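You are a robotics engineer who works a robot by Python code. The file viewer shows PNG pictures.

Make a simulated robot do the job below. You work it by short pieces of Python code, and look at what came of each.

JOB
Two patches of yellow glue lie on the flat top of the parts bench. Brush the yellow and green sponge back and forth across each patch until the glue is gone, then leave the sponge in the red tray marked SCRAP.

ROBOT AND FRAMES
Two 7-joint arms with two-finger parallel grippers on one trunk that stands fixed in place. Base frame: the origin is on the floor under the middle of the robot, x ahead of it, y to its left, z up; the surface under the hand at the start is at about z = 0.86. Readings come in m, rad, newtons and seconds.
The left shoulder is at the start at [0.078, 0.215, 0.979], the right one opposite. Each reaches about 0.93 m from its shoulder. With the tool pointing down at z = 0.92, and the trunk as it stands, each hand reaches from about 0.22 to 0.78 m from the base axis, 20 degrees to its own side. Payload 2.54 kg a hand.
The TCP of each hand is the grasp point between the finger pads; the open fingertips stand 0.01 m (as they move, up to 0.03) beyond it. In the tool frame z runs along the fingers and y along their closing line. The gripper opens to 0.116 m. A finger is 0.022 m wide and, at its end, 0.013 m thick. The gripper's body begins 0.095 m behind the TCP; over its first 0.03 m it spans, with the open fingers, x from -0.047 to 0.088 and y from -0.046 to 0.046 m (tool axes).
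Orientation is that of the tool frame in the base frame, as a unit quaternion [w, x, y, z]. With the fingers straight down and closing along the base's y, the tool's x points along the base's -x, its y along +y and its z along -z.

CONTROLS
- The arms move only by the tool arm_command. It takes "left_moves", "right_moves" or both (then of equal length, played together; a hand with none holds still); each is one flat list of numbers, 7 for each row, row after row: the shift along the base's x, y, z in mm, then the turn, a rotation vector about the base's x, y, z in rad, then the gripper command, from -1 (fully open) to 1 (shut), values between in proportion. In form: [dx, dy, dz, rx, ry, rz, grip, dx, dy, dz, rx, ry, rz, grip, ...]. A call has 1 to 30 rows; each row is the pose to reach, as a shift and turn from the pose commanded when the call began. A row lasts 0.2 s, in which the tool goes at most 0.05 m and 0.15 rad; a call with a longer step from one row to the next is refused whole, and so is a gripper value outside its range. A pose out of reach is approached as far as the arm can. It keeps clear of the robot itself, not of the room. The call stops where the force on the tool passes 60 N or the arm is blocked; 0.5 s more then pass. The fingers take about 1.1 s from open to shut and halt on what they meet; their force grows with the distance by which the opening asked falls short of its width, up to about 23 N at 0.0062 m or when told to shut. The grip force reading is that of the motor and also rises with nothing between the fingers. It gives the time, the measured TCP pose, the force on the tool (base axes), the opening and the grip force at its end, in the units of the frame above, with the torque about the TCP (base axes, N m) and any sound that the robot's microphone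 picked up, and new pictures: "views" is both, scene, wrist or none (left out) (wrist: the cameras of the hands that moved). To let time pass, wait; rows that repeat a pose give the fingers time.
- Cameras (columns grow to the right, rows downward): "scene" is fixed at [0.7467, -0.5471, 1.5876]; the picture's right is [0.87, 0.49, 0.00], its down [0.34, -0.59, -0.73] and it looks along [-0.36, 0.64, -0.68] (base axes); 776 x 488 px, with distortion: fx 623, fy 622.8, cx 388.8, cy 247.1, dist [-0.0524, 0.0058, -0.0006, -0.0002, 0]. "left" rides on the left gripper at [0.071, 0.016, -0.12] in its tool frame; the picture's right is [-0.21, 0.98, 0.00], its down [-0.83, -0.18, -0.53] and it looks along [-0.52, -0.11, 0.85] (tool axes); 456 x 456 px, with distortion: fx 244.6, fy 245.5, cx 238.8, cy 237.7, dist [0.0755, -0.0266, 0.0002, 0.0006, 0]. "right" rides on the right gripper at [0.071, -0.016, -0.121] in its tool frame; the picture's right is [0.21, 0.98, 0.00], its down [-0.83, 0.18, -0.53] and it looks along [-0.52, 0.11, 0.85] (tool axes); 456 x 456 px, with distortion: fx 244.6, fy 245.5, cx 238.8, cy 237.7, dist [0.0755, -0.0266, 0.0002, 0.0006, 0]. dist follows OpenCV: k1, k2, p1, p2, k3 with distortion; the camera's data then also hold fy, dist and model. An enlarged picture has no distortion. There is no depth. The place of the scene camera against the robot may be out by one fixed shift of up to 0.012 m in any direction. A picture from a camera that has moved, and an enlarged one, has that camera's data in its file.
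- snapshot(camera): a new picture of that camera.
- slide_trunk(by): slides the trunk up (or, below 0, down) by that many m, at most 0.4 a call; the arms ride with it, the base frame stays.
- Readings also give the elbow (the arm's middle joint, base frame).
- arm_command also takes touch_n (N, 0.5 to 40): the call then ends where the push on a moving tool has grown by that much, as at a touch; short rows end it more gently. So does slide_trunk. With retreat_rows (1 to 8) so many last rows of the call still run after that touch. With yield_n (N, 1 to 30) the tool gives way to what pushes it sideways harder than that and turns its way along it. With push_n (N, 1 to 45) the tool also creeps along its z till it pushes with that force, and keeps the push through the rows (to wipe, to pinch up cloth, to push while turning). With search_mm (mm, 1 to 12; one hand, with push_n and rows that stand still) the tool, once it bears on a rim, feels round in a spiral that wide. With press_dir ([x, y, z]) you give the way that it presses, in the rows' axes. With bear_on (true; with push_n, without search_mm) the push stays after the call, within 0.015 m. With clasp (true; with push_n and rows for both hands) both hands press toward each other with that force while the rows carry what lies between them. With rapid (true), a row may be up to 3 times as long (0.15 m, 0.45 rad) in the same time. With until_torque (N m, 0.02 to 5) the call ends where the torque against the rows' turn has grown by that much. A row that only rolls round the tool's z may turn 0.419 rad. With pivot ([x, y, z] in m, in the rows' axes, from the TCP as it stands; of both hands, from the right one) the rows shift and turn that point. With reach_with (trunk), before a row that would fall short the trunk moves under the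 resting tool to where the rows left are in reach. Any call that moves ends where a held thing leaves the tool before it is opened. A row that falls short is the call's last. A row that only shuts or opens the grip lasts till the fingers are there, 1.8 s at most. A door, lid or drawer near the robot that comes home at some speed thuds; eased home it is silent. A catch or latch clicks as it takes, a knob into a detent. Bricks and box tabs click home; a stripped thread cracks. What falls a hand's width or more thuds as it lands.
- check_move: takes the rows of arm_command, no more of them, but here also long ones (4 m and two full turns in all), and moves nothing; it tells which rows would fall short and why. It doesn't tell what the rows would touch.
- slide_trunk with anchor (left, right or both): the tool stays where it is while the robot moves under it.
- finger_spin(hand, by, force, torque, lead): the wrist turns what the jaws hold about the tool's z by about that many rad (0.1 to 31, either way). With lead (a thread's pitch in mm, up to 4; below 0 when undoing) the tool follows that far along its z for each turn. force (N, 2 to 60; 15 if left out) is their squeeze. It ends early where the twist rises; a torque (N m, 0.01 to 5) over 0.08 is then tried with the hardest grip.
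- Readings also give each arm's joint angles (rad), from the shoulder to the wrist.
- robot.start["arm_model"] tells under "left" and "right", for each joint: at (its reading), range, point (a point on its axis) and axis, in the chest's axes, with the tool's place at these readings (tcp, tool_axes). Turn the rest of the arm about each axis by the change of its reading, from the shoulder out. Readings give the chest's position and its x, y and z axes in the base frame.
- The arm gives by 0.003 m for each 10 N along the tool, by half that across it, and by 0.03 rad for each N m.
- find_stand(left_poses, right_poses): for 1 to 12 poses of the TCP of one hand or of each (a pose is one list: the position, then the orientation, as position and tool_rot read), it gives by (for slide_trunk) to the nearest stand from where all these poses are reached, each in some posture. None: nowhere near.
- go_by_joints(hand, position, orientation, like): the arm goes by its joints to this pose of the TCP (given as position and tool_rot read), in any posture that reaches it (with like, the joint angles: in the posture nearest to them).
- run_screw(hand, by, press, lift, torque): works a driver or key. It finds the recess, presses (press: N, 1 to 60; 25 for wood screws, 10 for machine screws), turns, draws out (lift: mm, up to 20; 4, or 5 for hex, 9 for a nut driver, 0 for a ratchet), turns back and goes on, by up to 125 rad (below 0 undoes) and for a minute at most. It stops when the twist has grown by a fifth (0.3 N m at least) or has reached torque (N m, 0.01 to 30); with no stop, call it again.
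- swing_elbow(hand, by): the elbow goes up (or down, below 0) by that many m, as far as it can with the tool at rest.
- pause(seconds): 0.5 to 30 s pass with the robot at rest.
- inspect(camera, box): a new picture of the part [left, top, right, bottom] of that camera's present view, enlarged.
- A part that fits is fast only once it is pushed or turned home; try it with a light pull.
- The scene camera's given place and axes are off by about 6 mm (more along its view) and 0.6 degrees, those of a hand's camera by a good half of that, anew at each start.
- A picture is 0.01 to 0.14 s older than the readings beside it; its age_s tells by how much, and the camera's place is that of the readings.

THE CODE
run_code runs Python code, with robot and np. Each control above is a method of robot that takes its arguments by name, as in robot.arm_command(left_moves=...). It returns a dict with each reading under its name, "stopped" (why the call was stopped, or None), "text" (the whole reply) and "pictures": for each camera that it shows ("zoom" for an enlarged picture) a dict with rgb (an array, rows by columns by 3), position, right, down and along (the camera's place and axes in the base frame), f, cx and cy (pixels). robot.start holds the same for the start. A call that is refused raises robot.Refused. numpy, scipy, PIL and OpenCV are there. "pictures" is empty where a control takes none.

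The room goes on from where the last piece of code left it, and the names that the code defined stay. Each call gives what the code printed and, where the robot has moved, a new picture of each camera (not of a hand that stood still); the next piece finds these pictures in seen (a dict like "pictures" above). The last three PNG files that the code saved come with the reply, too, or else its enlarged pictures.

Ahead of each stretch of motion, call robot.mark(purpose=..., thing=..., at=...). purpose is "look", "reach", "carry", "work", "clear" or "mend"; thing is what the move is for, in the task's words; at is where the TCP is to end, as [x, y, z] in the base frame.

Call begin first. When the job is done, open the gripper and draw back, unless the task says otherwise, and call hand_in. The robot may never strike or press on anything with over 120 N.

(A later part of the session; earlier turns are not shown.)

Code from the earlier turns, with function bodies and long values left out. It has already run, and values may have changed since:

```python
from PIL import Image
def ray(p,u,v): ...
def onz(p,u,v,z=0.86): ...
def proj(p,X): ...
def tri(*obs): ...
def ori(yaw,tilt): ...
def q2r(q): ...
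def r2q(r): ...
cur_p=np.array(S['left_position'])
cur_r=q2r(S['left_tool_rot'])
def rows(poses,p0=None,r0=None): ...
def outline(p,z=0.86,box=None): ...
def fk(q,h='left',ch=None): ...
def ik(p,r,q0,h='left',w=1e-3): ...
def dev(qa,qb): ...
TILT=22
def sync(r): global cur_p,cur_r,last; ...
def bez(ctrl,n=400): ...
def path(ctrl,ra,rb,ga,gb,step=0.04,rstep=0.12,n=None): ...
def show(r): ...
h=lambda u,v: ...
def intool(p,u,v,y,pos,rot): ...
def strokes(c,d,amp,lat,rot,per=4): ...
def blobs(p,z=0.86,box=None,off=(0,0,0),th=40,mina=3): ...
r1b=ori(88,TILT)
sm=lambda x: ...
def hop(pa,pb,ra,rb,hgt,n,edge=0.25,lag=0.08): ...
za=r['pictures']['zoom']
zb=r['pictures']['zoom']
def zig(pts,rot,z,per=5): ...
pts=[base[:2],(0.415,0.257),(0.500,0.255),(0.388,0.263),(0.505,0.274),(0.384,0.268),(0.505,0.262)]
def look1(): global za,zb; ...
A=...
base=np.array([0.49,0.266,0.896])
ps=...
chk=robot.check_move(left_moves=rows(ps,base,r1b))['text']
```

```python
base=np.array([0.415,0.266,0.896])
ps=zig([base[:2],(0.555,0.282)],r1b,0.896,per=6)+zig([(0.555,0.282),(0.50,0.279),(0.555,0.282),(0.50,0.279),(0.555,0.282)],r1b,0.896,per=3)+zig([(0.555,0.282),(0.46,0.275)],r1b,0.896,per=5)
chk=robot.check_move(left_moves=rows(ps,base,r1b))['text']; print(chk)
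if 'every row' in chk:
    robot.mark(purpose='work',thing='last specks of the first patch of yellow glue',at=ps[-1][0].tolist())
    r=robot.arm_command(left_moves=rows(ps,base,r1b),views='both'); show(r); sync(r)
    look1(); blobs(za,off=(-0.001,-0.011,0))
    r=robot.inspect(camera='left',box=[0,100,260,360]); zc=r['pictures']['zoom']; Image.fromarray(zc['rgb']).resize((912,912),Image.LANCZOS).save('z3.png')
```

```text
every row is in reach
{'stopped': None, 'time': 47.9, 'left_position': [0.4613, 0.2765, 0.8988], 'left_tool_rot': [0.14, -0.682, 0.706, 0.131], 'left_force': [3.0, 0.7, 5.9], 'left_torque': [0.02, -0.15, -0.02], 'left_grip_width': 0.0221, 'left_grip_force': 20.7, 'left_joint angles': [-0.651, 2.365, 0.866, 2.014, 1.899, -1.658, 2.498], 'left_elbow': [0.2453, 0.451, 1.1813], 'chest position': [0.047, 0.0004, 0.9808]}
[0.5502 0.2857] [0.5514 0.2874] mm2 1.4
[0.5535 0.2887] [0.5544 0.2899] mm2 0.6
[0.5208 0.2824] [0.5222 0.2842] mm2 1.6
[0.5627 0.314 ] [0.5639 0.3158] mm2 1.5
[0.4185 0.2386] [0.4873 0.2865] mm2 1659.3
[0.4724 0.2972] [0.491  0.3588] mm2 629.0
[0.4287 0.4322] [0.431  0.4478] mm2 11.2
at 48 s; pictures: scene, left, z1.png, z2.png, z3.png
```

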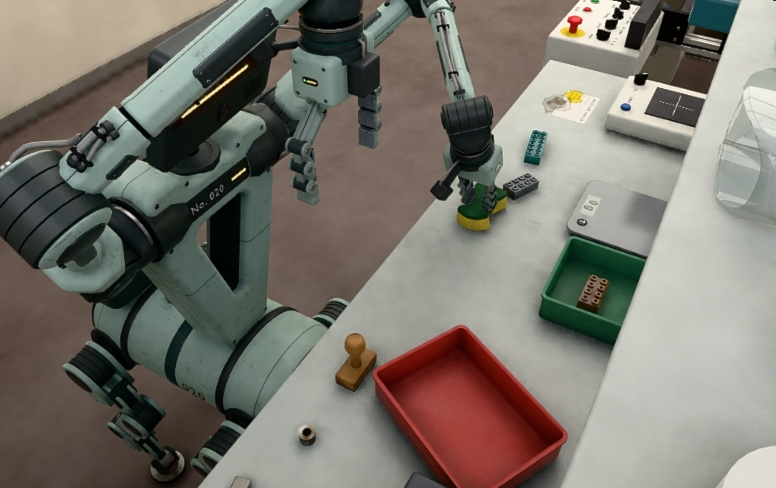

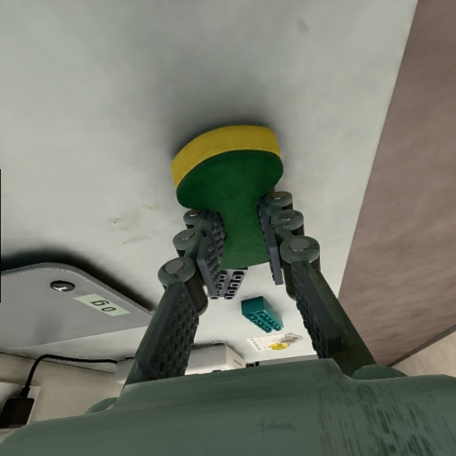

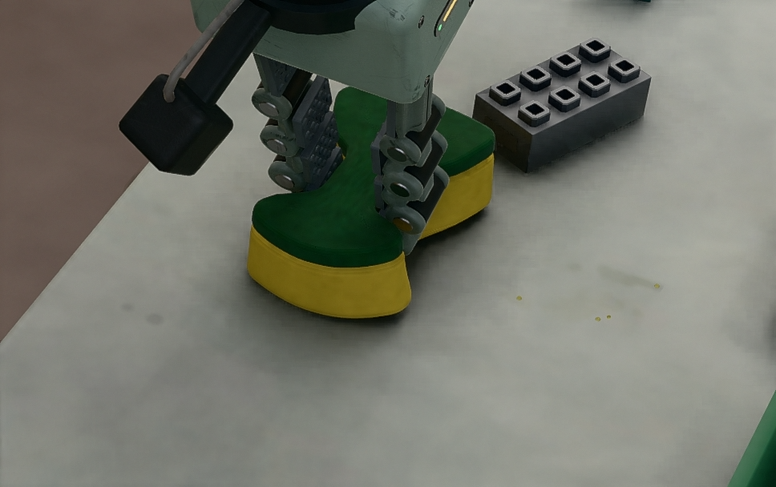

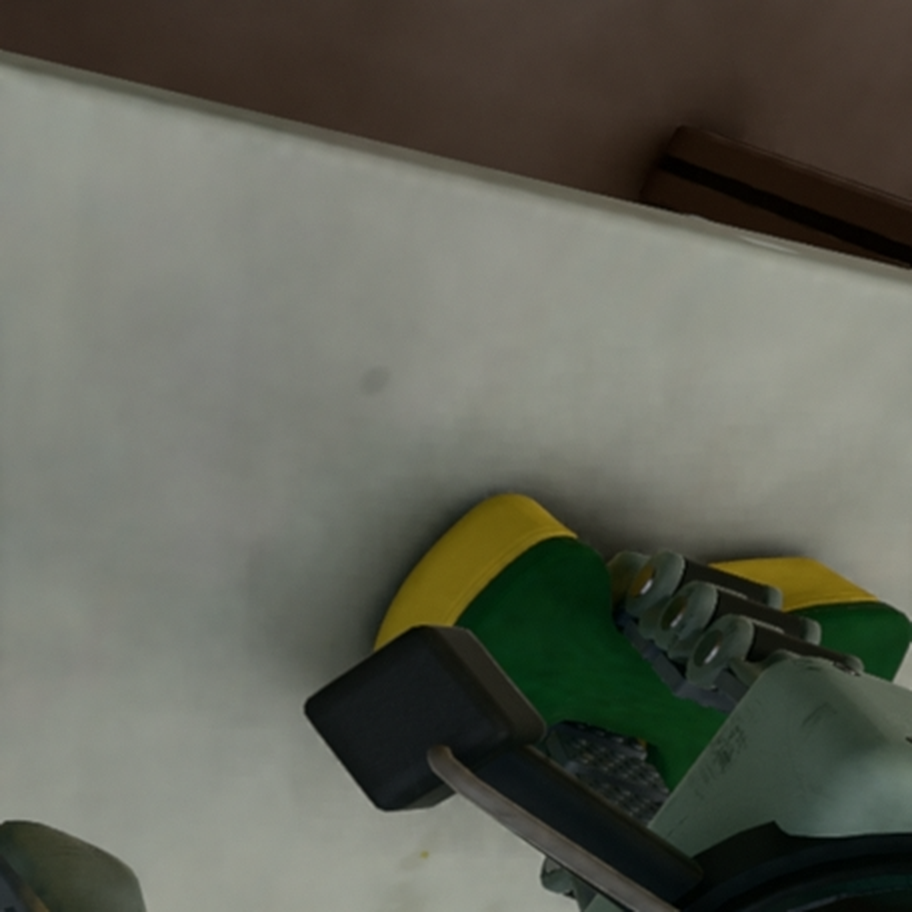

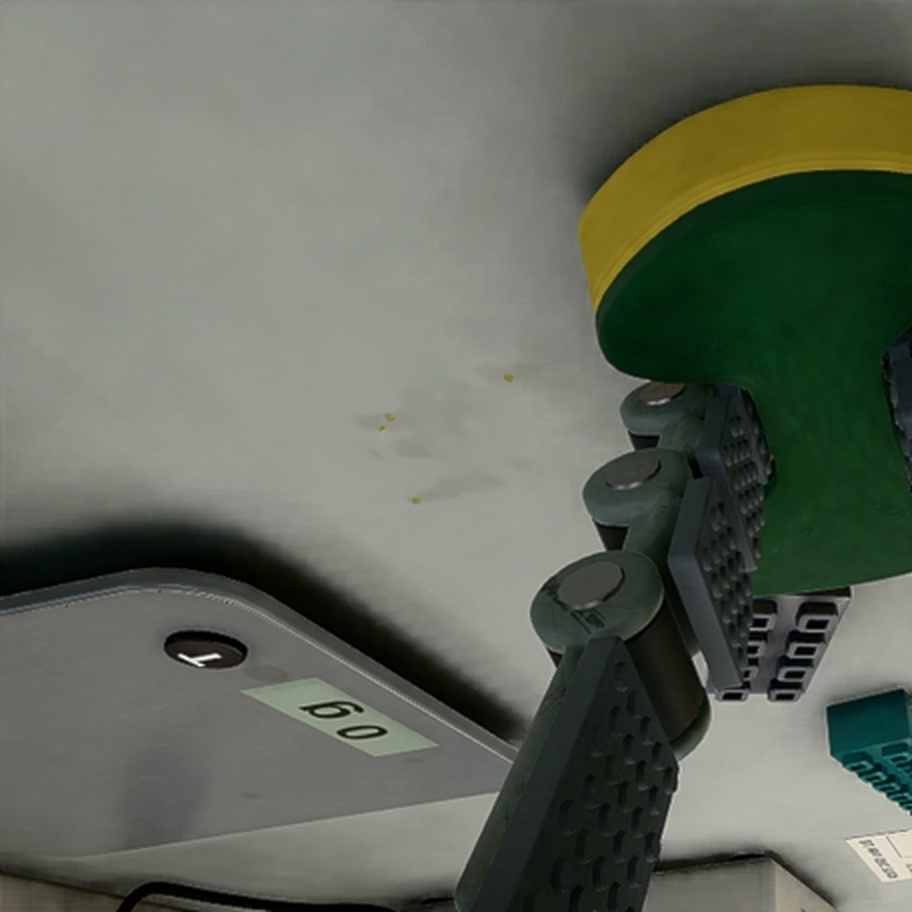

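```python
base=np.array([0.46,0.275,0.896]); d1=np.array([0.552,0.266,0.895])
ps=path([base,base+[0,0,0.03],d1+[0,0,0.03],d1],r1b,r1b,1,1,n=6)+[(d1,r1b,1)]*2
up1=np.array([0.465,0.30,1.0])
ps+=path([d1,[0.49,0.262,0.895]],r1b,r1b,1,1,n=8)
ps+=path([[0.49,0.262,0.895],[0.48,0.262,0.96],up1],r1b,ori(82,TILT),1,1,n=4)
chk=robot.check_move(left_moves=rows(ps,base,r1b))['text']; print(chk)
if 'every row' in chk:
    robot.mark(purpose='work',thing='last specks of the first patch of yellow glue',at=up1.tolist())
    r=robot.arm_command(left_moves=rows(ps,base,r1b),views='both'); show(r); sync(r)
    look1(); blobs(za,off=(-0.001,-0.011,0))
    r=robot.inspect(camera='left',box=[100,0,360,260]); zc=r['pictures']['zoom']; Image.fromarray(zc['rgb']).resize((912,912),Image.LANCZOS).save('z3.png')
```

```text
every row is in reach
{'stopped': None, 'time': 52.4, 'left_position': [0.4677, 0.3001, 0.9993], 'left_tool_rot': [0.144, -0.645, 0.74, 0.128], 'left_force': [0.3, 0.3, 0.2], 'left_torque': [0.01, -0.01, -0.01], 'left_grip_width': 0.0214, 'left_grip_force': 20.1, 'left_joint angles': [-0.52, 2.346, 0.935, 1.855, 1.962, -1.84, 2.224], 'left_elbow': [0.2129, 0.4523, 1.1938], 'chest position': [0.0485, 0.0002, 0.9792]}
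[0.501  0.2814] [0.5021 0.2829] mm2 1.1
[0.4299 0.2876] [0.4308 0.2892] mm2 0.9
[0.4402 0.4515] [0.4423 0.455 ] mm2 2.9
[0.3754 0.3842] [0.4517 0.4475] mm2 2358.5
at 52 s; pictures: scene, left, z1.png, z2.png, z3.png
```

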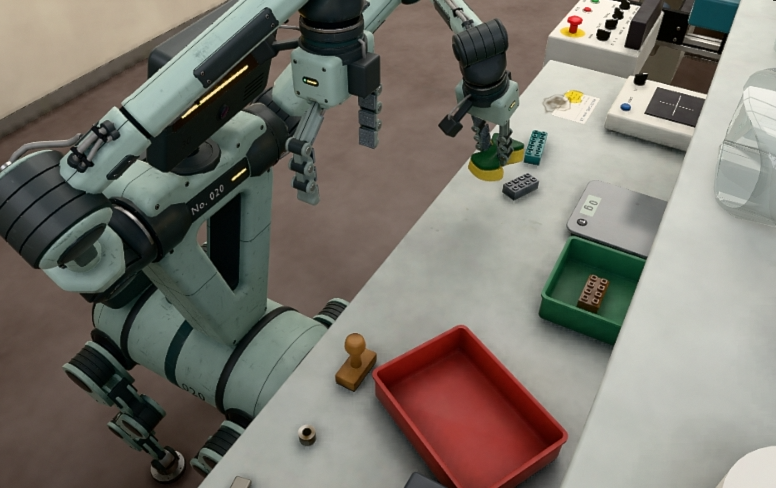

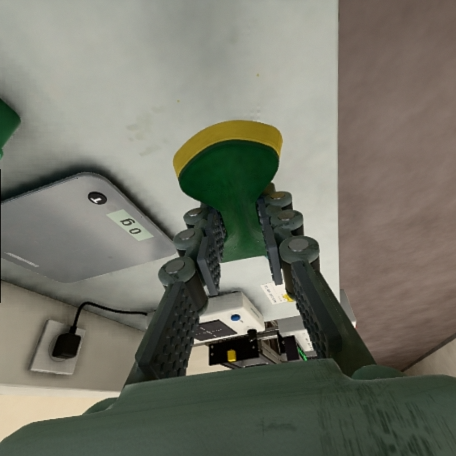

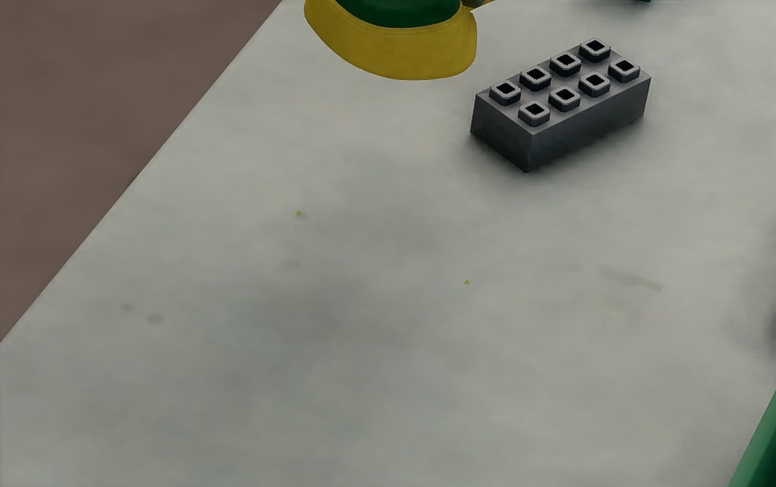

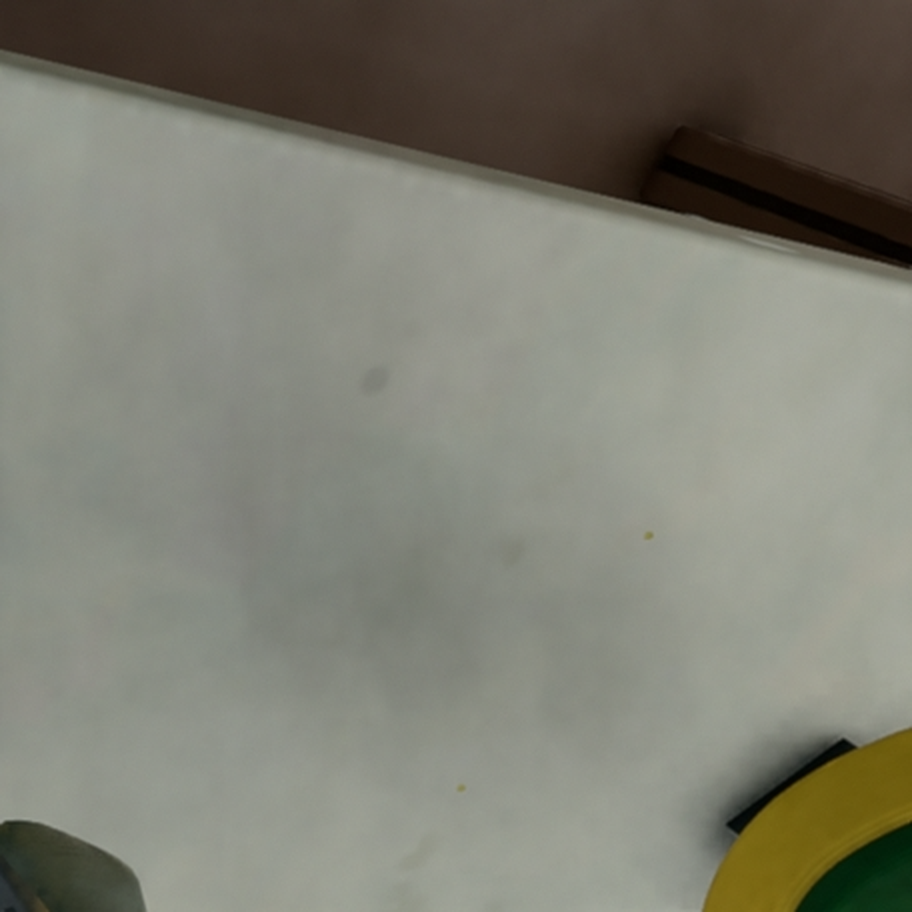

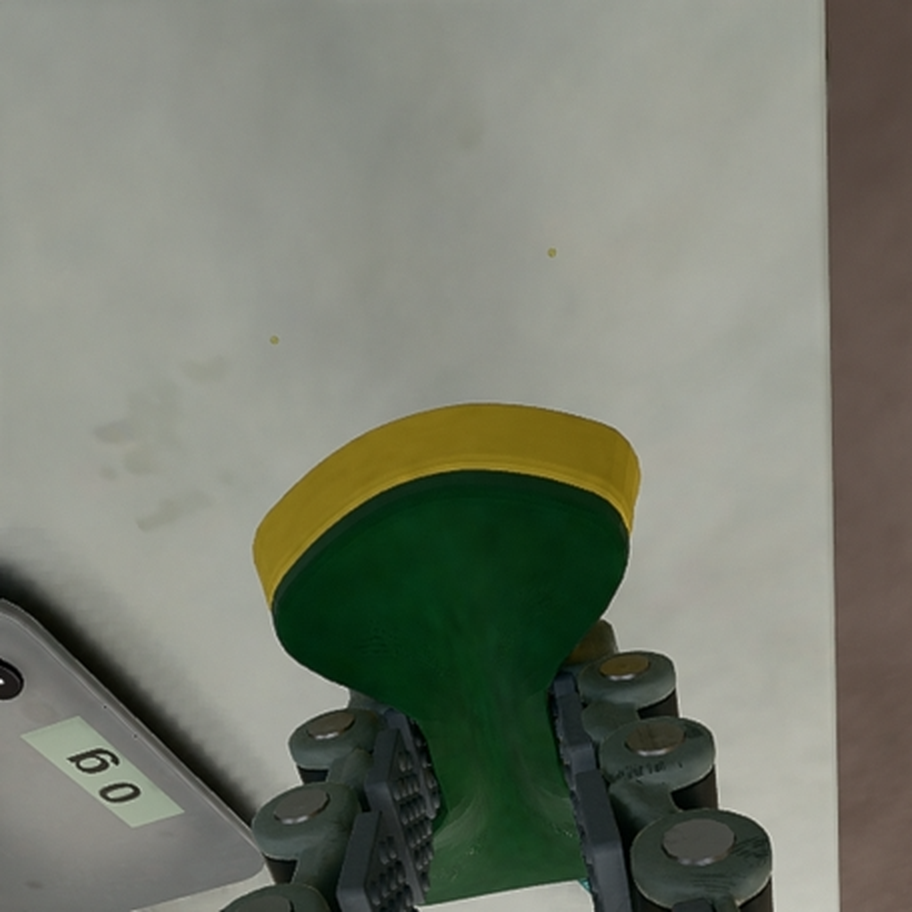

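```python
qn=np.array(last['left_joint angles'])
print(fk(qn)[0],cur_p)
def flip(q): return np.array([q[0]+np.pi,np.pi-q[1],q[2]-np.pi,*q[3:]])
r2=ori(70,TILT); ab2=np.array([0.46,0.745,0.985])
def family(p,r_,seed):
    out=[]
    for dz in np.linspace(-1.2,1.2,13):
        s=seed.copy(); s[0]+=dz; s[2]-=dz
        q,e=ik(p,r_,s)
        if e<1e-3: out.append(q)
    return out
def tiltdev(qa,qb):
    return max(np.degrees(np.arccos(np.clip((fk(qa+(qb-qa)*s)[1]*ori(0,TILT).inv()).apply([0,0,1])[2],-1,1))) for s in np.linspace(0,1,21))
print('B: flip on the way to patch 2')
for q in family(ab2,r2,flip(qn)): print(q.round(2),fk(q)[2][3].round(3),np.round(dev(qn,q),3),round(tiltdev(qn,q)))
print('same branch at patch 2')
F2=family(ab2,r2,qn)
for q in F2: print(q.round(2),fk(q)[2][3].round(3))
print('A: flip on the way to the tray')
qa=ik(ab2,r2,qn)[0]; print(qa)
for q in family(np.array([0.59,-0.10,1.02]),ori(-27,TILT),np.array([2.0,0,-1.3,1.2,1.7,-1.4,1.2])): print(q.round(2),fk(q)[2][3].round(3),np.round(dev(qa,q),3),round(tiltdev(qa,q)))
c2=np.array([0.478,0.788,0.897]); t2=np.array([np.sin(np.radians(70)),-np.cos(np.radians(70)),0])
print(robot.check_move(left_moves=rows([(ab2,r2,1),(c2,r2,1),(c2+0.04*t2,r2,1),(c2-0.04*t2,r2,1),(c2+0.04*t2+[0,0.025,0],r2,1),(c2-0.04*t2+[0,0.025,0],r2,1)]))['text'])
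```

```text
[0.4676 0.3007 0.9999] [0.4677 0.3001 0.9993]
B: flip on the way to patch 2
[ 1.84  1.34 -1.17  1.09  0.97 -1.92  0.74] [0.17  0.552 1.012] [0.113 0.947 0.47 ] 15
[ 1.97  1.35 -1.35  1.09  1.03 -1.89  0.76] [0.164 0.553 1.02 ] [0.112 0.936 0.47 ] 16
[ 2.12  1.36 -1.55  1.09  1.09 -1.86  0.78] [0.158 0.553 1.029] [0.112 0.925 0.469] 17
[ 2.28  1.35 -1.77  1.09  1.15 -1.83  0.79] [0.153 0.553 1.038] [0.112 0.911 0.468] 19
[ 2.45  1.34 -2.    1.09  1.22 -1.79  0.81] [0.147 0.552 1.049] [0.115 0.894 0.468] 21
[ 2.63  1.32 -2.25  1.09  1.3  -1.74  0.83] [0.14  0.55  1.063] [0.123 0.876 0.468] 24
[ 2.78  1.27 -2.5   1.09  1.4  -1.68  0.84] [0.134 0.546 1.081] [0.137 0.854 0.482] 28
[ 2.82  1.26 -2.57  1.09  1.44 -1.66  0.84] [0.132 0.545 1.086] [0.142 0.849 0.485] 29
[ 2.82  1.26 -2.57  1.09  1.44 -1.66  0.84] [0.132 0.545 1.086] [0.142 0.849 0.485] 29
[ 2.82  1.26 -2.57  1.09  1.44 -1.66  0.84] [0.132 0.545 1.086] [0.142 0.849 0.485] 29
[ 2.82  1.26 -2.57  1.09  1.43 -1.66  0.84] [0.132 0.545 1.086] [0.142 0.849 0.485] 29
[ 2.82  1.26 -2.57  1.09  1.44 -1.66  0.84] [0.132 0.545 1.086] [0.142 0.849 0.485] 29
[ 2.82  1.26 -2.57  1.09  1.43 -1.66  0.84] [0.132 0.545 1.086] [0.142 0.849 0.485] 29
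same branch at patch 2
[-1.15  1.79  1.77  1.09  1.03 -1.89  0.76] [0.163 0.553 1.021]
[-1.15  1.79  1.77  1.09  1.03 -1.89  0.76] [0.163 0.553 1.021]
[-1.02  1.78  1.59  1.09  1.09 -1.86  0.78] [0.158 0.553 1.029]
[-0.86  1.79  1.38  1.09  1.15 -1.83  0.79] [0.153 0.553 1.038]
[-0.69  1.8   1.14  1.09  1.22 -1.79  0.81] [0.147 0.552 1.049]
[-0.52  1.82  0.9   1.09  1.3  -1.74  0.83] [0.14  0.55  1.063]
[-0.36  1.87  0.64  1.09  1.4  -1.68  0.84] [0.134 0.546 1.081]
[-0.25  1.93  0.42  1.09  1.52 -1.61  0.85] [0.129 0.54  1.101]
[-0.2   1.98  0.27  1.09  1.62 -1.55  0.85] [0.126 0.534 1.119]
[-0.17  2.03  0.17  1.09  1.7  -1.5   0.84] [0.125 0.528 1.132]
[-0.16  2.07  0.1   1.09  1.76 -1.46  0.84] [0.125 0.522 1.142]
[-0.16  2.1   0.04  1.09  1.81 -1.43  0.83] [0.126 0.518 1.151]
[-0.16  2.12 -0.    1.09  1.86 -1.41  0.82] [0.127 0.513 1.158]
A: flip on the way to the tray
[-0.3586  1.869   0.6398  1.0908  1.4045 -1.6819  0.8399]
[ 1.66 -0.03 -0.87  1.3   1.14 -1.99  0.68] [0.426 0.189 1.022] [0.303 0.698 0.675] 42
[ 1.7  -0.   -0.94  1.3   1.22 -1.94  0.7 ] [0.424 0.199 1.035] [0.297 0.705 0.676] 42
[ 1.74  0.03 -1.01  1.3   1.3  -1.88  0.72] [0.422 0.209 1.05 ] [0.291 0.711 0.678] 42
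[ 1.8   0.06 -1.1   1.3   1.38 -1.82  0.73] [0.418 0.219 1.067] [0.285 0.719 0.68 ] 43
[ 1.86  0.09 -1.2   1.3   1.48 -1.75  0.74] [0.412 0.228 1.086] [0.279 0.726 0.682] 44
[ 1.93  0.11 -1.3   1.3   1.57 -1.68  0.75] [0.405 0.236 1.107] [0.274 0.733 0.684] 44
[ 2.    0.13 -1.41  1.3   1.67 -1.6   0.74] [0.395 0.241 1.128] [0.269 0.739 0.687] 45
[ 2.08  0.14 -1.53  1.3   1.77 -1.52  0.73] [0.384 0.243 1.15 ] [0.266 0.744 0.689] 47
[ 2.15  0.14 -1.64  1.3   1.88 -1.45  0.71] [0.371 0.243 1.171] [0.264 0.747 0.69 ] 48
[ 2.23  0.13 -1.74  1.3   1.98 -1.38  0.69] [0.358 0.24  1.19 ] [0.262 0.75  0.691] 49
[ 2.29  0.11 -1.84  1.3   2.07 -1.31  0.65] [0.345 0.235 1.206] [0.261 0.753 0.692] 51
[ 2.35  0.09 -1.93  1.3   2.16 -1.26  0.62] [0.333 0.229 1.221] [0.261 0.754 0.691] 52
[ 2.4   0.07 -2.01  1.3   2.25 -1.21  0.58] [0.321 0.222 1.233] [0.26  0.754 0.691] 54
every row is in reach
at 52 s; pictures: scene
```

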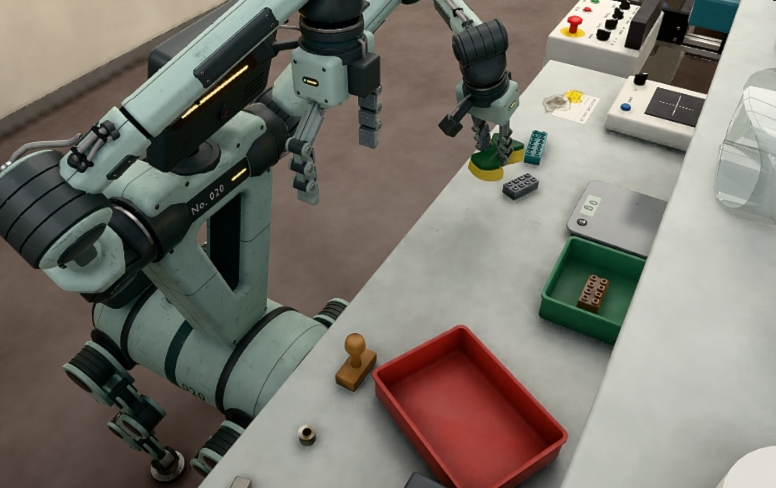

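```python
ab2=np.array([0.462,0.74,0.995])
qb,e=ik(ab2,r2,np.array([1.80,1.34,-1.12,1.09,0.97,-1.92,0.74])); print(qb,e,dev(qn,qb))
for s in np.linspace(0,1,11):
    p,rr_,pts=fk(qn+(qb-qn)*s); print(p,pts[3],pts[5])
q=qb
for p in [c2,c2+0.04*t2,c2-0.04*t2,c2+0.04*t2+[0,0.025,0]]:
    q,e=ik(p,r2,q); print(q,e)
for p,yw in [((0.47,0.7,1.0),65),((0.48,0.5,1.0),40),((0.5,0.3,1.0),20),((0.54,0.1,1.0),0),((0.6,-0.11,1.0),-27),((0.6,-0.11,0.9),-27)]:
    q,e=ik(np.array(p),ori(yw,TILT),q); print(q,e,fk(q)[2][3])
```

```text
[ 1.8279  1.3217 -1.1184  1.0828  0.9384 -1.9464  0.7353] 3.847525768696855e-07 (np.float64(0.11103251476217058), np.float64(0.9528206771923817), np.float64(0.47056744049599103))
[0.4676 0.3007 0.9999] [0.2164 0.4542 1.1961] [0.4558 0.2129 1.2176]
[0.4668 0.3953 1.0487] [0.1573 0.4809 1.1946] [0.4388 0.3016 1.2624]
[0.4438 0.4879 1.0795] [0.1059 0.5046 1.1757] [0.4061 0.3925 1.2909]
[0.4102 0.5709 1.0857] [0.0674 0.525  1.1436] [0.3676 0.4787 1.2976]
[0.3791 0.6387 1.0684] [0.0451 0.5415 1.1037] [0.3342 0.5543 1.2831]
[0.3608 0.6884 1.0353] [0.0402 0.5539 1.0623] [0.3153 0.6145 1.2537]
[0.3601 0.7199 0.9976] [0.0518 0.5618 1.0259] [0.3155 0.6566 1.2194]
[0.3765 0.7361 0.9669] [0.0766 0.5654 0.9998] [0.3341 0.6798 1.1911]
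[0.4044 0.7415 0.9528] [0.1098 0.5645 0.9882] [0.3655 0.6855 1.1777]
[0.4359 0.7413 0.9613] [0.1453 0.5593 0.9931] [0.4013 0.6766 1.1846]
[0.462 0.74  0.995] [0.1769 0.5501 1.0142] [0.4319 0.6572 1.2129]
[ 1.6377  1.3636 -1.1807  0.9762  1.0447 -1.6705  0.722 ] 1.6273536835883979e-06
[ 1.655   1.2594 -1.189   0.8843  1.0127 -1.6617  0.7348] 1.4893944874395289e-06
[ 1.6357  1.46   -1.1877  1.0447  1.0775 -1.6705  0.6981] 2.269642219143893e-06
[ 1.7036  1.2074 -1.2139  0.7231  0.9889 -1.6145  0.6379] 6.31957735663014e-06
[ 1.8323  1.3437 -1.1403  1.221   1.0246 -1.98    0.7783] 4.264148395911993e-06 [0.1699 0.5523 1.0124]
[ 1.9336  1.3653 -1.2744  1.7646  1.4105 -2.0071  0.9831] 6.469410976966144e-06 [0.161  0.5541 1.0168]
[ 1.9229  1.0709 -1.2525  1.9599  1.6007 -1.9578  1.2021] 1.818183229046617e-06 [0.2497 0.5134 1.0489]
[ 1.9055  0.6046 -1.2776  1.8101  1.5943 -1.8379  1.2027] 2.0219461323469393e-06 [0.3591 0.3986 1.083 ]
[ 1.891   0.0884 -1.3117  1.2751  1.536  -1.6507  0.7405] 6.65436152955744e-06 [0.4097 0.227  1.0945]
[ 1.7438  0.1463 -1.4004  1.4419  1.432  -1.5271  0.8303] 2.003604213851383e-06 [0.4221 0.2469 1.0428]
at 52 s; pictures: none, as the robot has not moved
```

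```python
robot.mark(purpose='carry',thing='yellow and green sponge, to the second patch of glue',at=ab2.tolist())
try:
    r=robot.go_by_joints(hand='left',position=ab2.tolist(),orientation=[float(x) for x in r2q(r2)],like=[float(x) for x in qb]); print(r['text']); sync(r)
    L5=robot.snapshot(camera='left')['pictures']['left']; Image.fromarray(L5['rgb']).resize((912,912),Image.LANCZOS).save('z1.png')
except robot.Refused as e: print('refused',e)
```

```text
refused it found no way there; nothing moved
at 52 s; pictures: scene
```

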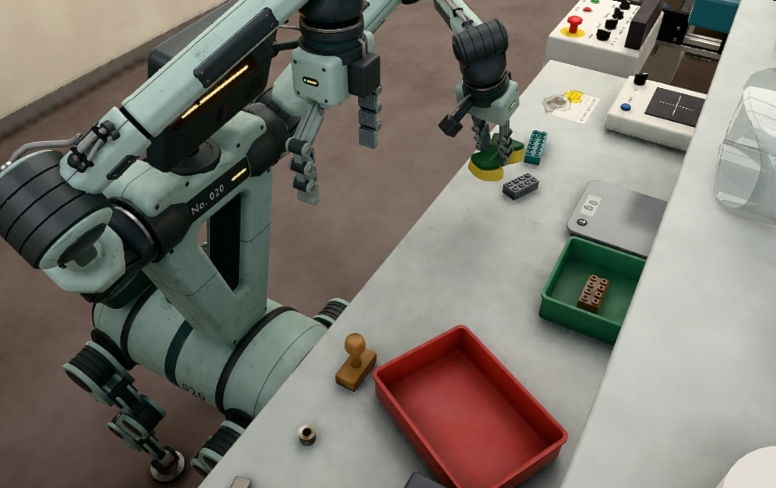

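```python
cands=[]
for x in (0.42,0.46):
 for y in (0.62,0.68,0.73):
  for z in (0.99,1.03):
   for tl in (10,22):
    for j1 in (1.8,2.1):
        p=np.array([x,y,z]); q,e=ik(p,ori(70,tl),np.array([j1,1.34,-1.12-(j1-1.8)*1.3,1.2,1.0,-1.9,0.74]))
        d=dev(qn,q); cands.append((p,tl,q,d))
        print(p,tl,q.round(2),np.round(d,3),round(min(z,0.999)-d[1],3))
```

```text
[0.42 0.62 0.99] 10 [ 2.93  1.38 -2.43  1.43  1.53 -2.01  1.12] [0.107 0.898 0.468] 0.092
[0.42 0.62 0.99] 10 [ 2.93  1.38 -2.44  1.43  1.53 -2.01  1.12] [0.107 0.898 0.468] 0.092
[0.42 0.62 0.99] 22 [ 2.97  1.46 -2.4   1.63  1.32 -2.01  1.18] [0.114 0.906 0.468] 0.084
[0.42 0.62 0.99] 22 [ 2.97  1.46 -2.4   1.63  1.32 -2.01  1.18] [0.114 0.906 0.468] 0.084
[0.42 0.62 1.03] 10 [ 2.97  1.27 -2.49  1.33  1.61 -2.01  1.08] [0.132 0.902 0.468] 0.097
[0.42 0.62 1.03] 10 [ 2.97  1.27 -2.49  1.33  1.61 -2.01  1.08] [0.132 0.902 0.468] 0.097
[0.42 0.62 1.03] 22 [ 2.97  1.36 -2.4   1.53  1.38 -2.01  1.15] [0.126 0.916 0.468] 0.083
[0.42 0.62 1.03] 22 [ 2.97  1.36 -2.4   1.53  1.38 -2.01  1.15] [0.126 0.916 0.468] 0.083
[0.42 0.68 0.99] 10 [ 2.67  1.38 -2.15  1.22  1.4  -2.01  0.92] [0.104 0.905 0.468] 0.085
[0.42 0.68 0.99] 10 [ 2.67  1.38 -2.15  1.22  1.4  -2.01  0.92] [0.104 0.905 0.468] 0.085
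[0.42 0.68 0.99] 22 [ 2.31  1.49 -1.69  1.45  1.16 -2.01  0.97] [0.105 0.943 0.468] 0.047
[0.42 0.68 0.99] 22 [ 2.31  1.49 -1.69  1.45  1.16 -2.01  0.97] [0.105 0.943 0.468] 0.047
[0.42 0.68 1.03] 10 [ 2.79  1.27 -2.3   1.11  1.48 -2.01  0.88] [0.131 0.901 0.468] 0.098
[0.42 0.68 1.03] 10 [ 2.79  1.27 -2.3   1.11  1.48 -2.01  0.88] [0.131 0.901 0.468] 0.098
[0.42 0.68 1.03] 22 [ 2.75  1.4  -2.13  1.36  1.23 -2.01  0.95] [0.117 0.929 0.468] 0.07
[0.42 0.68 1.03] 22 [ 2.75  1.4  -2.13  1.36  1.23 -2.01  0.95] [0.117 0.929 0.468] 0.07
[0.42 0.73 0.99] 10 [ 2.32  1.35 -1.73  0.99  1.23 -2.01  0.72] [0.099 0.917 0.468] 0.073
[0.42 0.73 0.99] 10 [ 2.32  1.35 -1.73  0.99  1.23 -2.01  0.72] [0.099 0.917 0.468] 0.073
[0.42 0.73 0.99] 22 [ 1.81  1.46 -1.11  1.27  1.02 -1.99  0.79] [0.104 0.969 0.468] 0.021
[0.42 0.73 0.99] 22 [ 2.12  1.47 -1.48  1.27  1.07 -1.96  0.81] [0.105 0.951 0.468] 0.039
[0.42 0.73 1.03] 10 [ 2.53  1.25 -1.97  0.87  1.3  -2.01  0.68] [0.127 0.906 0.468] 0.093
[0.42 0.73 1.03] 10 [ 2.53  1.25 -1.97  0.87  1.3  -2.01  0.68] [0.127 0.906 0.468] 0.093
[0.42 0.73 1.03] 22 [ 2.28  1.39 -1.57  1.18  1.05 -2.01  0.76] [0.097 0.958 0.468] 0.041
[0.42 0.73 1.03] 22 [ 2.28  1.39 -1.57  1.18  1.05 -2.01  0.76] [0.097 0.958 0.468] 0.041
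[0.46 0.62 0.99] 10 [ 2.45  1.32 -1.95  1.31  1.46 -2.01  1.1 ] [0.12  0.908 0.468] 0.082
[0.46 0.62 0.99] 10 [ 2.45  1.32 -1.95  1.31  1.46 -2.01  1.1 ] [0.12  0.908 0.468] 0.082
[0.46 0.62 0.99] 22 [ 2.24  1.4  -1.68  1.52  1.25 -2.01  1.16] [0.118 0.93  0.468] 0.06
[0.46 0.62 0.99] 22 [ 2.24  1.4  -1.68  1.52  1.25 -2.01  1.16] [0.118 0.93  0.468] 0.06
[0.46 0.62 1.03] 10 [ 2.63  1.22 -2.15  1.21  1.55 -2.01  1.06] [0.141 0.904 0.469] 0.095
[0.46 0.62 1.03] 10 [ 2.63  1.22 -2.15  1.21  1.55 -2.01  1.06] [0.141 0.904 0.469] 0.095
[0.46 0.62 1.03] 22 [ 2.55  1.32 -1.99  1.43  1.32 -2.01  1.13] [0.133 0.925 0.468] 0.074
[0.46 0.62 1.03] 22 [ 2.55  1.32 -1.99  1.43  1.32 -2.01  1.13] [0.133 0.925 0.468] 0.074
[0.46 0.68 0.99] 10 [ 2.24  1.3  -1.7   1.08  1.31 -2.01  0.89] [0.115 0.912 0.468] 0.078
[0.46 0.68 0.99] 10 [ 2.24  1.3  -1.7   1.08  1.31 -2.01  0.89] [0.115 0.912 0.468] 0.078
[0.46 0.68 0.99] 22 [ 1.84  1.38 -1.2   1.33  1.07 -2.01  0.94] [0.11  0.953 0.468] 0.037
[0.46 0.68 0.99] 22 [ 2.08  1.39 -1.49  1.33  1.14 -1.97  0.97] [0.114 0.938 0.468] 0.052
[0.46 0.68 1.03] 10 [ 2.45  1.21 -1.94  0.97  1.39 -2.01  0.85] [0.139 0.903 0.468] 0.096
[0.46 0.68 1.03] 10 [ 2.45  1.21 -1.94  0.97  1.39 -2.01  0.85] [0.139 0.903 0.468] 0.096
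[0.46 0.68 1.03] 22 [ 2.27  1.32 -1.63  1.24  1.14 -2.01  0.92] [0.121 0.943 0.468] 0.056
[0.46 0.68 1.03] 22 [ 2.27  1.32 -1.63  1.24  1.14 -2.01  0.92] [0.121 0.943 0.468] 0.056
[0.46 0.73 0.99] 10 [ 2.03  1.23 -1.36  0.82  1.08 -2.01  0.67] [0.111 0.918 0.47 ] 0.072
[0.46 0.73 0.99] 10 [ 2.09  1.23 -1.47  0.82  1.14 -1.99  0.68] [0.11  0.911 0.469] 0.079
[0.46 0.73 0.99] 22 [ 1.81  1.35 -1.12  1.14  0.97 -1.95  0.78] [0.111 0.953 0.47 ] 0.037
[0.46 0.73 0.99] 22 [ 2.09  1.36 -1.49  1.14  1.08 -1.9   0.81] [0.112 0.933 0.468] 0.057
[0.46 0.73 1.03] 10 [ 2.23  1.13 -1.58  0.68  1.13 -2.01  0.61] [0.137 0.906 0.47 ] 0.093
[0.46 0.73 1.03] 10 [ 2.23  1.13 -1.58  0.68  1.13 -2.01  0.61] [0.137 0.906 0.47 ] 0.093
[0.46 0.73 1.03] 22 [ 1.96  1.27 -1.19  1.04  0.91 -2.01  0.71] [0.108 0.963 0.47 ] 0.036
[0.46 0.73 1.03] 22 [ 2.16  1.29 -1.47  1.04  1.03 -1.96  0.75] [0.115 0.944 0.468] 0.055
at 52 s; pictures: none, as the robot has not moved
```

```python
cands=[]
for x,y in ((0.43,0.745),(0.45,0.755)):
  for z in (0.97,1.0):
   for yw in (50,62):
    for tl in (22,30):
     for j1 in (1.6,1.85):
        p=np.array([x,y,z]); q,e=ik(p,ori(yw,tl),np.array([j1,1.34,-1.12-(j1-1.8)*1.3,1.2,1.0,-1.9,0.74]))
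        d=dev(qn,q); cands.append((p,yw,tl,q,d))
        print(len(cands)-1,p,yw,tl,q.round(2),np.round(d,3),round(min(z,0.999)-d[1],3))
```

```text
0 [0.43  0.745 0.97 ] 50 22 [ 1.56  1.5  -0.88  1.23  1.11 -1.86  0.43] [0.114 0.967 0.471] 0.003
1 [0.43  0.745 0.97 ] 50 22 [ 1.83  1.51 -1.19  1.23  1.15 -1.84  0.44] [0.116 0.958 0.469] 0.012
2 [0.43  0.745 0.97 ] 50 30 [ 1.54  1.61 -0.95  1.4   1.16 -1.7   0.52] [0.107 0.97  0.47 ] -0.0
3 [0.43  0.745 0.97 ] 50 30 [ 1.82  1.61 -1.23  1.4   1.14 -1.71  0.51] [0.115 0.965 0.469] 0.005
4 [0.43  0.745 0.97 ] 62 22 [ 1.56  1.47 -0.89  1.23  1.03 -1.9   0.63] [0.113 0.964 0.471] 0.006
5 [0.43  0.745 0.97 ] 62 22 [ 1.83  1.48 -1.19  1.23  1.08 -1.88  0.65] [0.114 0.954 0.469] 0.016
6 [0.43  0.745 0.97 ] 62 30 [ 1.52  1.56 -0.94  1.4   1.05 -1.78  0.72] [0.105 0.968 0.47 ] 0.002
7 [0.43  0.745 0.97 ] 62 30 [ 1.81  1.56 -1.23  1.4   1.05 -1.78  0.73] [0.111 0.96  0.469] 0.01
8 [0.43  0.745 1.   ] 50 22 [ 1.65  1.43 -0.85  1.17  1.02 -1.95  0.38] [0.108 0.988 0.471] 0.011
9 [0.43  0.745 1.   ] 50 22 [ 1.89  1.45 -1.15  1.17  1.08 -1.91  0.4 ] [0.108 0.975 0.469] 0.024
10 [0.43  0.745 1.   ] 50 30 [ 1.58  1.55 -0.87  1.34  1.09 -1.8   0.47] [0.101 0.996 0.47 ] 0.003
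11 [0.43  0.745 1.   ] 50 30 [ 1.86  1.55 -1.17  1.34  1.1  -1.79  0.47] [0.106 0.986 0.469] 0.013
12 [0.43  0.745 1.   ] 62 22 [ 1.65  1.4  -0.86  1.17  0.94 -1.98  0.57] [0.106 0.983 0.471] 0.016
13 [0.43  0.745 1.   ] 62 22 [ 1.89  1.42 -1.16  1.17  1.01 -1.95  0.6 ] [0.105 0.97  0.469] 0.029
14 [0.43  0.745 1.   ] 62 30 [ 1.58  1.5  -0.88  1.34  0.98 -1.87  0.66] [0.099 0.992 0.47 ] 0.007
15 [0.43  0.745 1.   ] 62 30 [ 1.85  1.51 -1.18  1.34  1.01 -1.85  0.68] [0.102 0.98  0.469] 0.019
16 [0.45  0.755 0.97 ] 50 22 [ 1.58  1.42 -0.87  1.13  1.05 -1.85  0.39] [0.119 0.962 0.472] 0.008
17 [0.45  0.755 0.97 ] 50 22 [ 1.83  1.44 -1.18  1.13  1.11 -1.81  0.4 ] [0.119 0.951 0.47 ] 0.019
18 [0.45  0.755 0.97 ] 50 30 [ 1.52  1.54 -0.92  1.31  1.11 -1.7   0.48] [0.11  0.968 0.471] 0.002
19 [0.45  0.755 0.97 ] 50 30 [ 1.81  1.55 -1.22  1.31  1.12 -1.69  0.49] [0.116 0.96  0.47 ] 0.01
20 [0.45  0.755 0.97 ] 62 22 [ 1.59  1.39 -0.89  1.13  0.97 -1.89  0.59] [0.118 0.958 0.472] 0.012
21 [0.45  0.755 0.97 ] 62 22 [ 1.83  1.41 -1.19  1.13  1.05 -1.85  0.61] [0.117 0.945 0.47 ] 0.025
22 [0.45  0.755 0.97 ] 62 30 [ 1.52  1.49 -0.91  1.31  1.   -1.77  0.69] [0.109 0.966 0.472] 0.004
23 [0.45  0.755 0.97 ] 62 30 [ 1.8   1.5  -1.22  1.31  1.03 -1.75  0.7 ] [0.113 0.955 0.47 ] 0.015
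24 [0.45  0.755 1.   ] 50 22 [ 1.69  1.36 -0.87  1.06  0.95 -1.92  0.33] [0.114 0.979 0.472] 0.02
25 [0.45  0.755 1.   ] 50 22 [ 1.9   1.38 -1.16  1.06  1.05 -1.88  0.36] [0.111 0.966 0.471] 0.033
26 [0.45  0.755 1.   ] 50 30 [ 1.59  1.48 -0.86  1.25  1.03 -1.79  0.43] [0.105 0.991 0.472] 0.008
27 [0.45  0.755 1.   ] 50 30 [ 1.86  1.49 -1.17  1.25  1.07 -1.76  0.44] [0.108 0.979 0.47 ] 0.02
28 [0.45  0.755 1.   ] 62 22 [ 1.7   1.33 -0.88  1.06  0.88 -1.95  0.53] [0.112 0.973 0.472] 0.026
29 [0.45  0.755 1.   ] 62 22 [ 1.9   1.36 -1.17  1.06  0.98 -1.91  0.56] [0.109 0.96  0.471] 0.039
30 [0.45  0.755 1.   ] 62 30 [ 1.6   1.43 -0.88  1.25  0.92 -1.85  0.62] [0.104 0.986 0.472] 0.013
31 [0.45  0.755 1.   ] 62 30 [ 1.85  1.45 -1.18  1.25  0.98 -1.82  0.65] [0.106 0.972 0.47 ] 0.027
at 52 s; pictures: none, as the robot has not moved
```

```python
ab2=np.array([0.44,0.75,0.98]); rab=ori(55,26)
qb,e=ik(ab2,rab,np.array([1.6,1.5,-0.9,1.25,1.05,-1.8,0.5])); print(qb,e,dev(qn,qb))
robot.mark(purpose='carry',thing='yellow and green sponge, to the second patch of glue',at=ab2.tolist())
try:
    r=robot.go_by_joints(hand='left',position=ab2.tolist(),orientation=[float(x) for x in r2q(rab)],like=[float(x) for x in qb]); print(r['text']); sync(r)
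    L5=robot.snapshot(camera='left')['pictures']['left']; Image.fromarray(L5['rgb']).resize((912,912),Image.LANCZOS).save('z1.png')
except robot.Refused as e: print('refused',e)
```

```text
[ 1.5887  1.4853 -0.9118  1.2548  1.0501 -1.8286  0.5262] 1.8120920940485134e-07 (np.float64(0.11008153788081974), np.float64(0.9736782605754313), np.float64(0.4708784289520765))
refused it found no way there; nothing moved
at 52 s; pictures: scene
```

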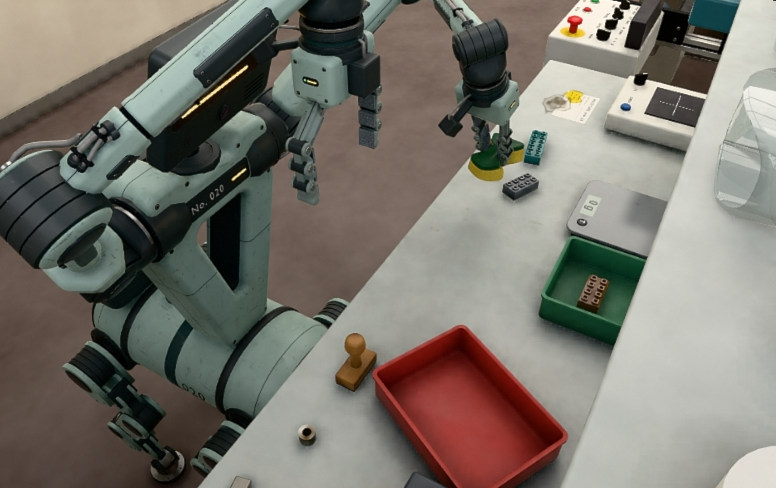

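```python
import time
tray=[([0.5,0.2,1.0],ori(10,TILT),1),([0.56,0.08,1.0],ori(-10,TILT),1),([0.60,-0.10,1.0],ori(-27,TILT),1)]
def rr_rows(n): return [0.,-220.,0,0,0,0,-1]*n
t0=time.time()
for V,yw,tl in [((0.47,0.55,0.98),70,22),((0.40,0.58,0.96),50,22),((0.36,0.58,0.95),40,22),((0.32,0.58,0.95),30,22),((0.32,0.58,0.94),20,35),((0.28,0.6,0.94),30,30),((0.28,0.68,0.94),50,30),((0.33,0.68,0.94),40,40)]:
    ps=[(V,ori(yw,tl),1),([0.45,0.75,0.95],r2,1),(c2,r2,1),([0.45,0.75,0.95],r2,1),(V,ori(yw,tl),1)]+tray
    res=robot.check_move(left_moves=rows(ps),right_moves=rr_rows(len(ps)))
    print(V,yw,tl,res['text'])
print(res.keys(),time.time()-t0)
```

```text
(0.47, 0.55, 0.98) 70 22 left hand would fall short: row 8 (row 8: joint 2 at its end (1 is at the shoulder); short by 0.175 m and 0.297 rad; another posture of the arm reaches the last pose; with reach_with the robot looks for a place from which the rows are in reach)
(0.4, 0.58, 0.96) 50 22 every row is in reach
(0.36, 0.58, 0.95) 40 22 every row is in reach
(0.32, 0.58, 0.95) 30 22 every row is in reach
(0.32, 0.58, 0.94) 20 35 left hand would fall short: row 1 (row 1: joint 6 at its end (1 is at the shoulder); short by 0.152 m and 0.524 rad; another posture of the arm reaches the last pose; with reach_with the robot looks for a place from which the rows are in reach)
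(0.28, 0.6, 0.94) 30 30 every row is in reach
(0.28, 0.68, 0.94) 50 30 every row is in reach
(0.33, 0.68, 0.94) 40 40 every row is in reach
dict_keys(['stopped', 'text', 'every row is in reach', 'pictures']) 1.257751226425171
at 52 s; pictures: scene
```

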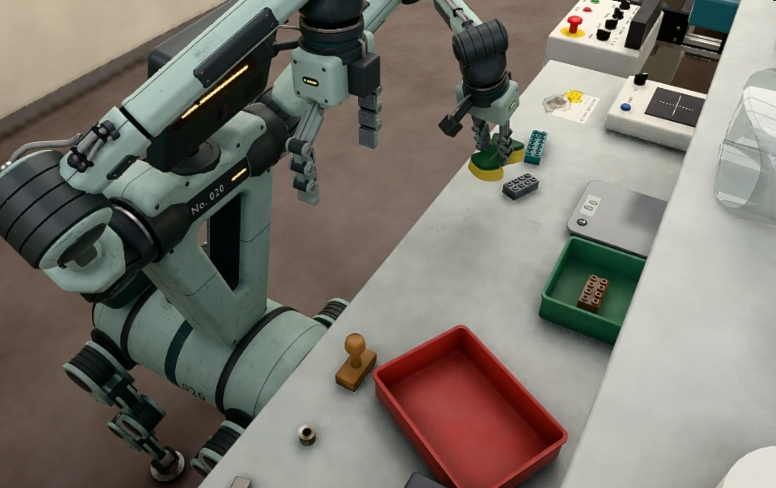

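```python
def path2(ctrl,n,g=1):
    # ctrl rows: x,y,z,yaw ; smooth spline, eased in time
    C=bez(ctrl); s=np.r_[0,np.cumsum(np.linalg.norm(np.diff(C*[1,1,1,0.003],axis=0),axis=1))]
    out=[]
    for x in sm(np.arange(1,n+1)/n):
        v=[np.interp(x*s[-1],s,C[:,j]) for j in range(4)]
        out.append((np.array(v[:3]),ori(v[3],TILT),g))
    return out
def maxstep(ps,p0,r0):
    P_=[p0]+[np.array(p[0]) for p in ps]; R_=[r0]+[p[1] for p in ps]
    return round(max(np.linalg.norm(a-b) for a,b in zip(P_[1:],P_)),4),round(max((a*b.inv()).magnitude() for a,b in zip(R_[1:],R_)),3)
ab2=np.array([0.46,0.755,0.955]); opts={}
for vx in (0.42,0.40,0.38,0.36):
  for yw in (60,45):
    ps=path2([[*cur_p,82],[vx+0.01,0.48,0.97,yw],[vx-0.01,0.65,0.955,yw],[*ab2,65]],17); opts[vx,yw]=ps
    full=ps+[(c2,r2,1),(c2+0.04*t2+[0,0.02,0],r2,1),(c2-0.04*t2,r2,1),([0.47,0.73,0.98],r2,1)]+tray
    print(vx,yw,maxstep(ps,cur_p,cur_r),robot.check_move(left_moves=rows(full),right_moves=rr_rows(len(full)))['text'])
```

```text
0.42 60 (np.float64(0.0413), 0.049) left hand would fall short: row 24 (row 24: joint 2 at its end (1 is at the shoulder); short by 0.171 m and 0.279 rad; another posture of the arm reaches the last pose; with reach_with the robot looks for a place from which the rows are in reach)
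0.42 45 (np.float64(0.0425), 0.08) left hand would fall short: row 24 (row 24: joint 2 at its end (1 is at the shoulder); short by 0.171 m and 0.279 rad; another posture of the arm reaches the last pose; with reach_with the robot looks for a place from which the rows are in reach)
0.4 60 (np.float64(0.0419), 0.049) left hand would fall short: row 24 (row 24: joint 2 at its end (1 is at the shoulder); short by 0.171 m and 0.279 rad; another posture of the arm reaches the last pose; with reach_with the robot looks for a place from which the rows are in reach)
0.4 45 (np.float64(0.0431), 0.08) left hand would fall short: row 24 (row 24: joint 2 at its end (1 is at the shoulder); short by 0.171 m and 0.279 rad; another posture of the arm reaches the last pose; with reach_with the robot looks for a place from which the rows are in reach)
0.38 60 (np.float64(0.0427), 0.049) every row is in reach
0.38 45 (np.float64(0.0439), 0.08) left hand would fall short: row 24 (row 24: joint 2 at its end (1 is at the shoulder); short by 0.17 m and 0.279 rad; another posture of the arm reaches the last pose; with reach_with the robot looks for a place from which the rows are in reach)
0.36 60 (np.float64(0.0437), 0.049) every row is in reach
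0.36 45 (np.float64(0.0448), 0.08) every row is in reach
at 52 s; pictures: scene
```

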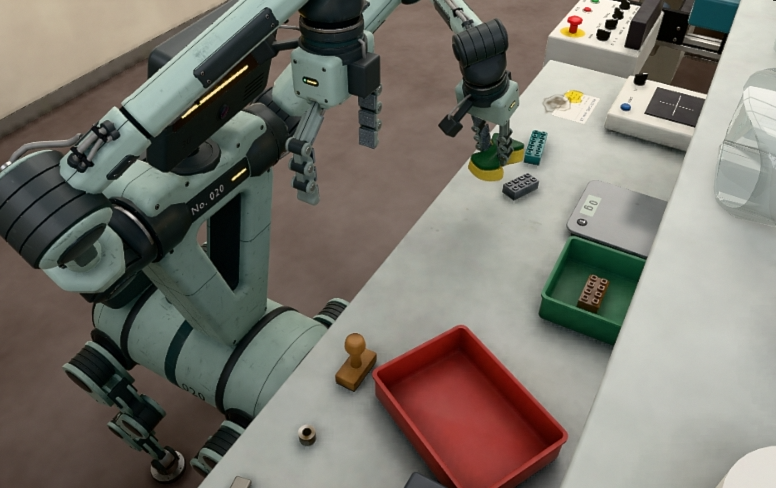

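```python
ps=opts[0.36,60]; rab=ori(65,TILT)
robot.mark(purpose='carry',thing='yellow and green sponge, to the second patch of glue',at=ab2.tolist())
r=robot.arm_command(left_moves=rows(ps),views='both'); show(r); sync(r)
L5=r['pictures']['left']; Image.fromarray(L5['rgb']).resize((912,912),Image.LANCZOS).save('z1.png')
r=robot.inspect(camera='scene',box=[500,40,660,150]); za=r['pictures']['zoom']; Image.fromarray(za['rgb']).save('z2.png')
```

```text
{'stopped': None, 'time': 56.2, 'left_position': [0.4587, 0.756, 0.9539], 'left_tool_rot': [0.162, -0.524, 0.83, 0.1], 'left_force': [-0.2, 0.5, -0.2], 'left_torque': [-0.03, -0.05, -0.02], 'left_grip_width': 0.0214, 'left_grip_force': 20.3, 'left_joint angles': [-0.143, 1.937, 0.185, 1.115, 1.628, -1.471, 0.749], 'left_elbow': [0.1168, 0.5386, 1.1018], 'chest position': [0.0482, -0.0, 0.979]}
at 56 s; pictures: scene, left, z1.png, z2.png
```

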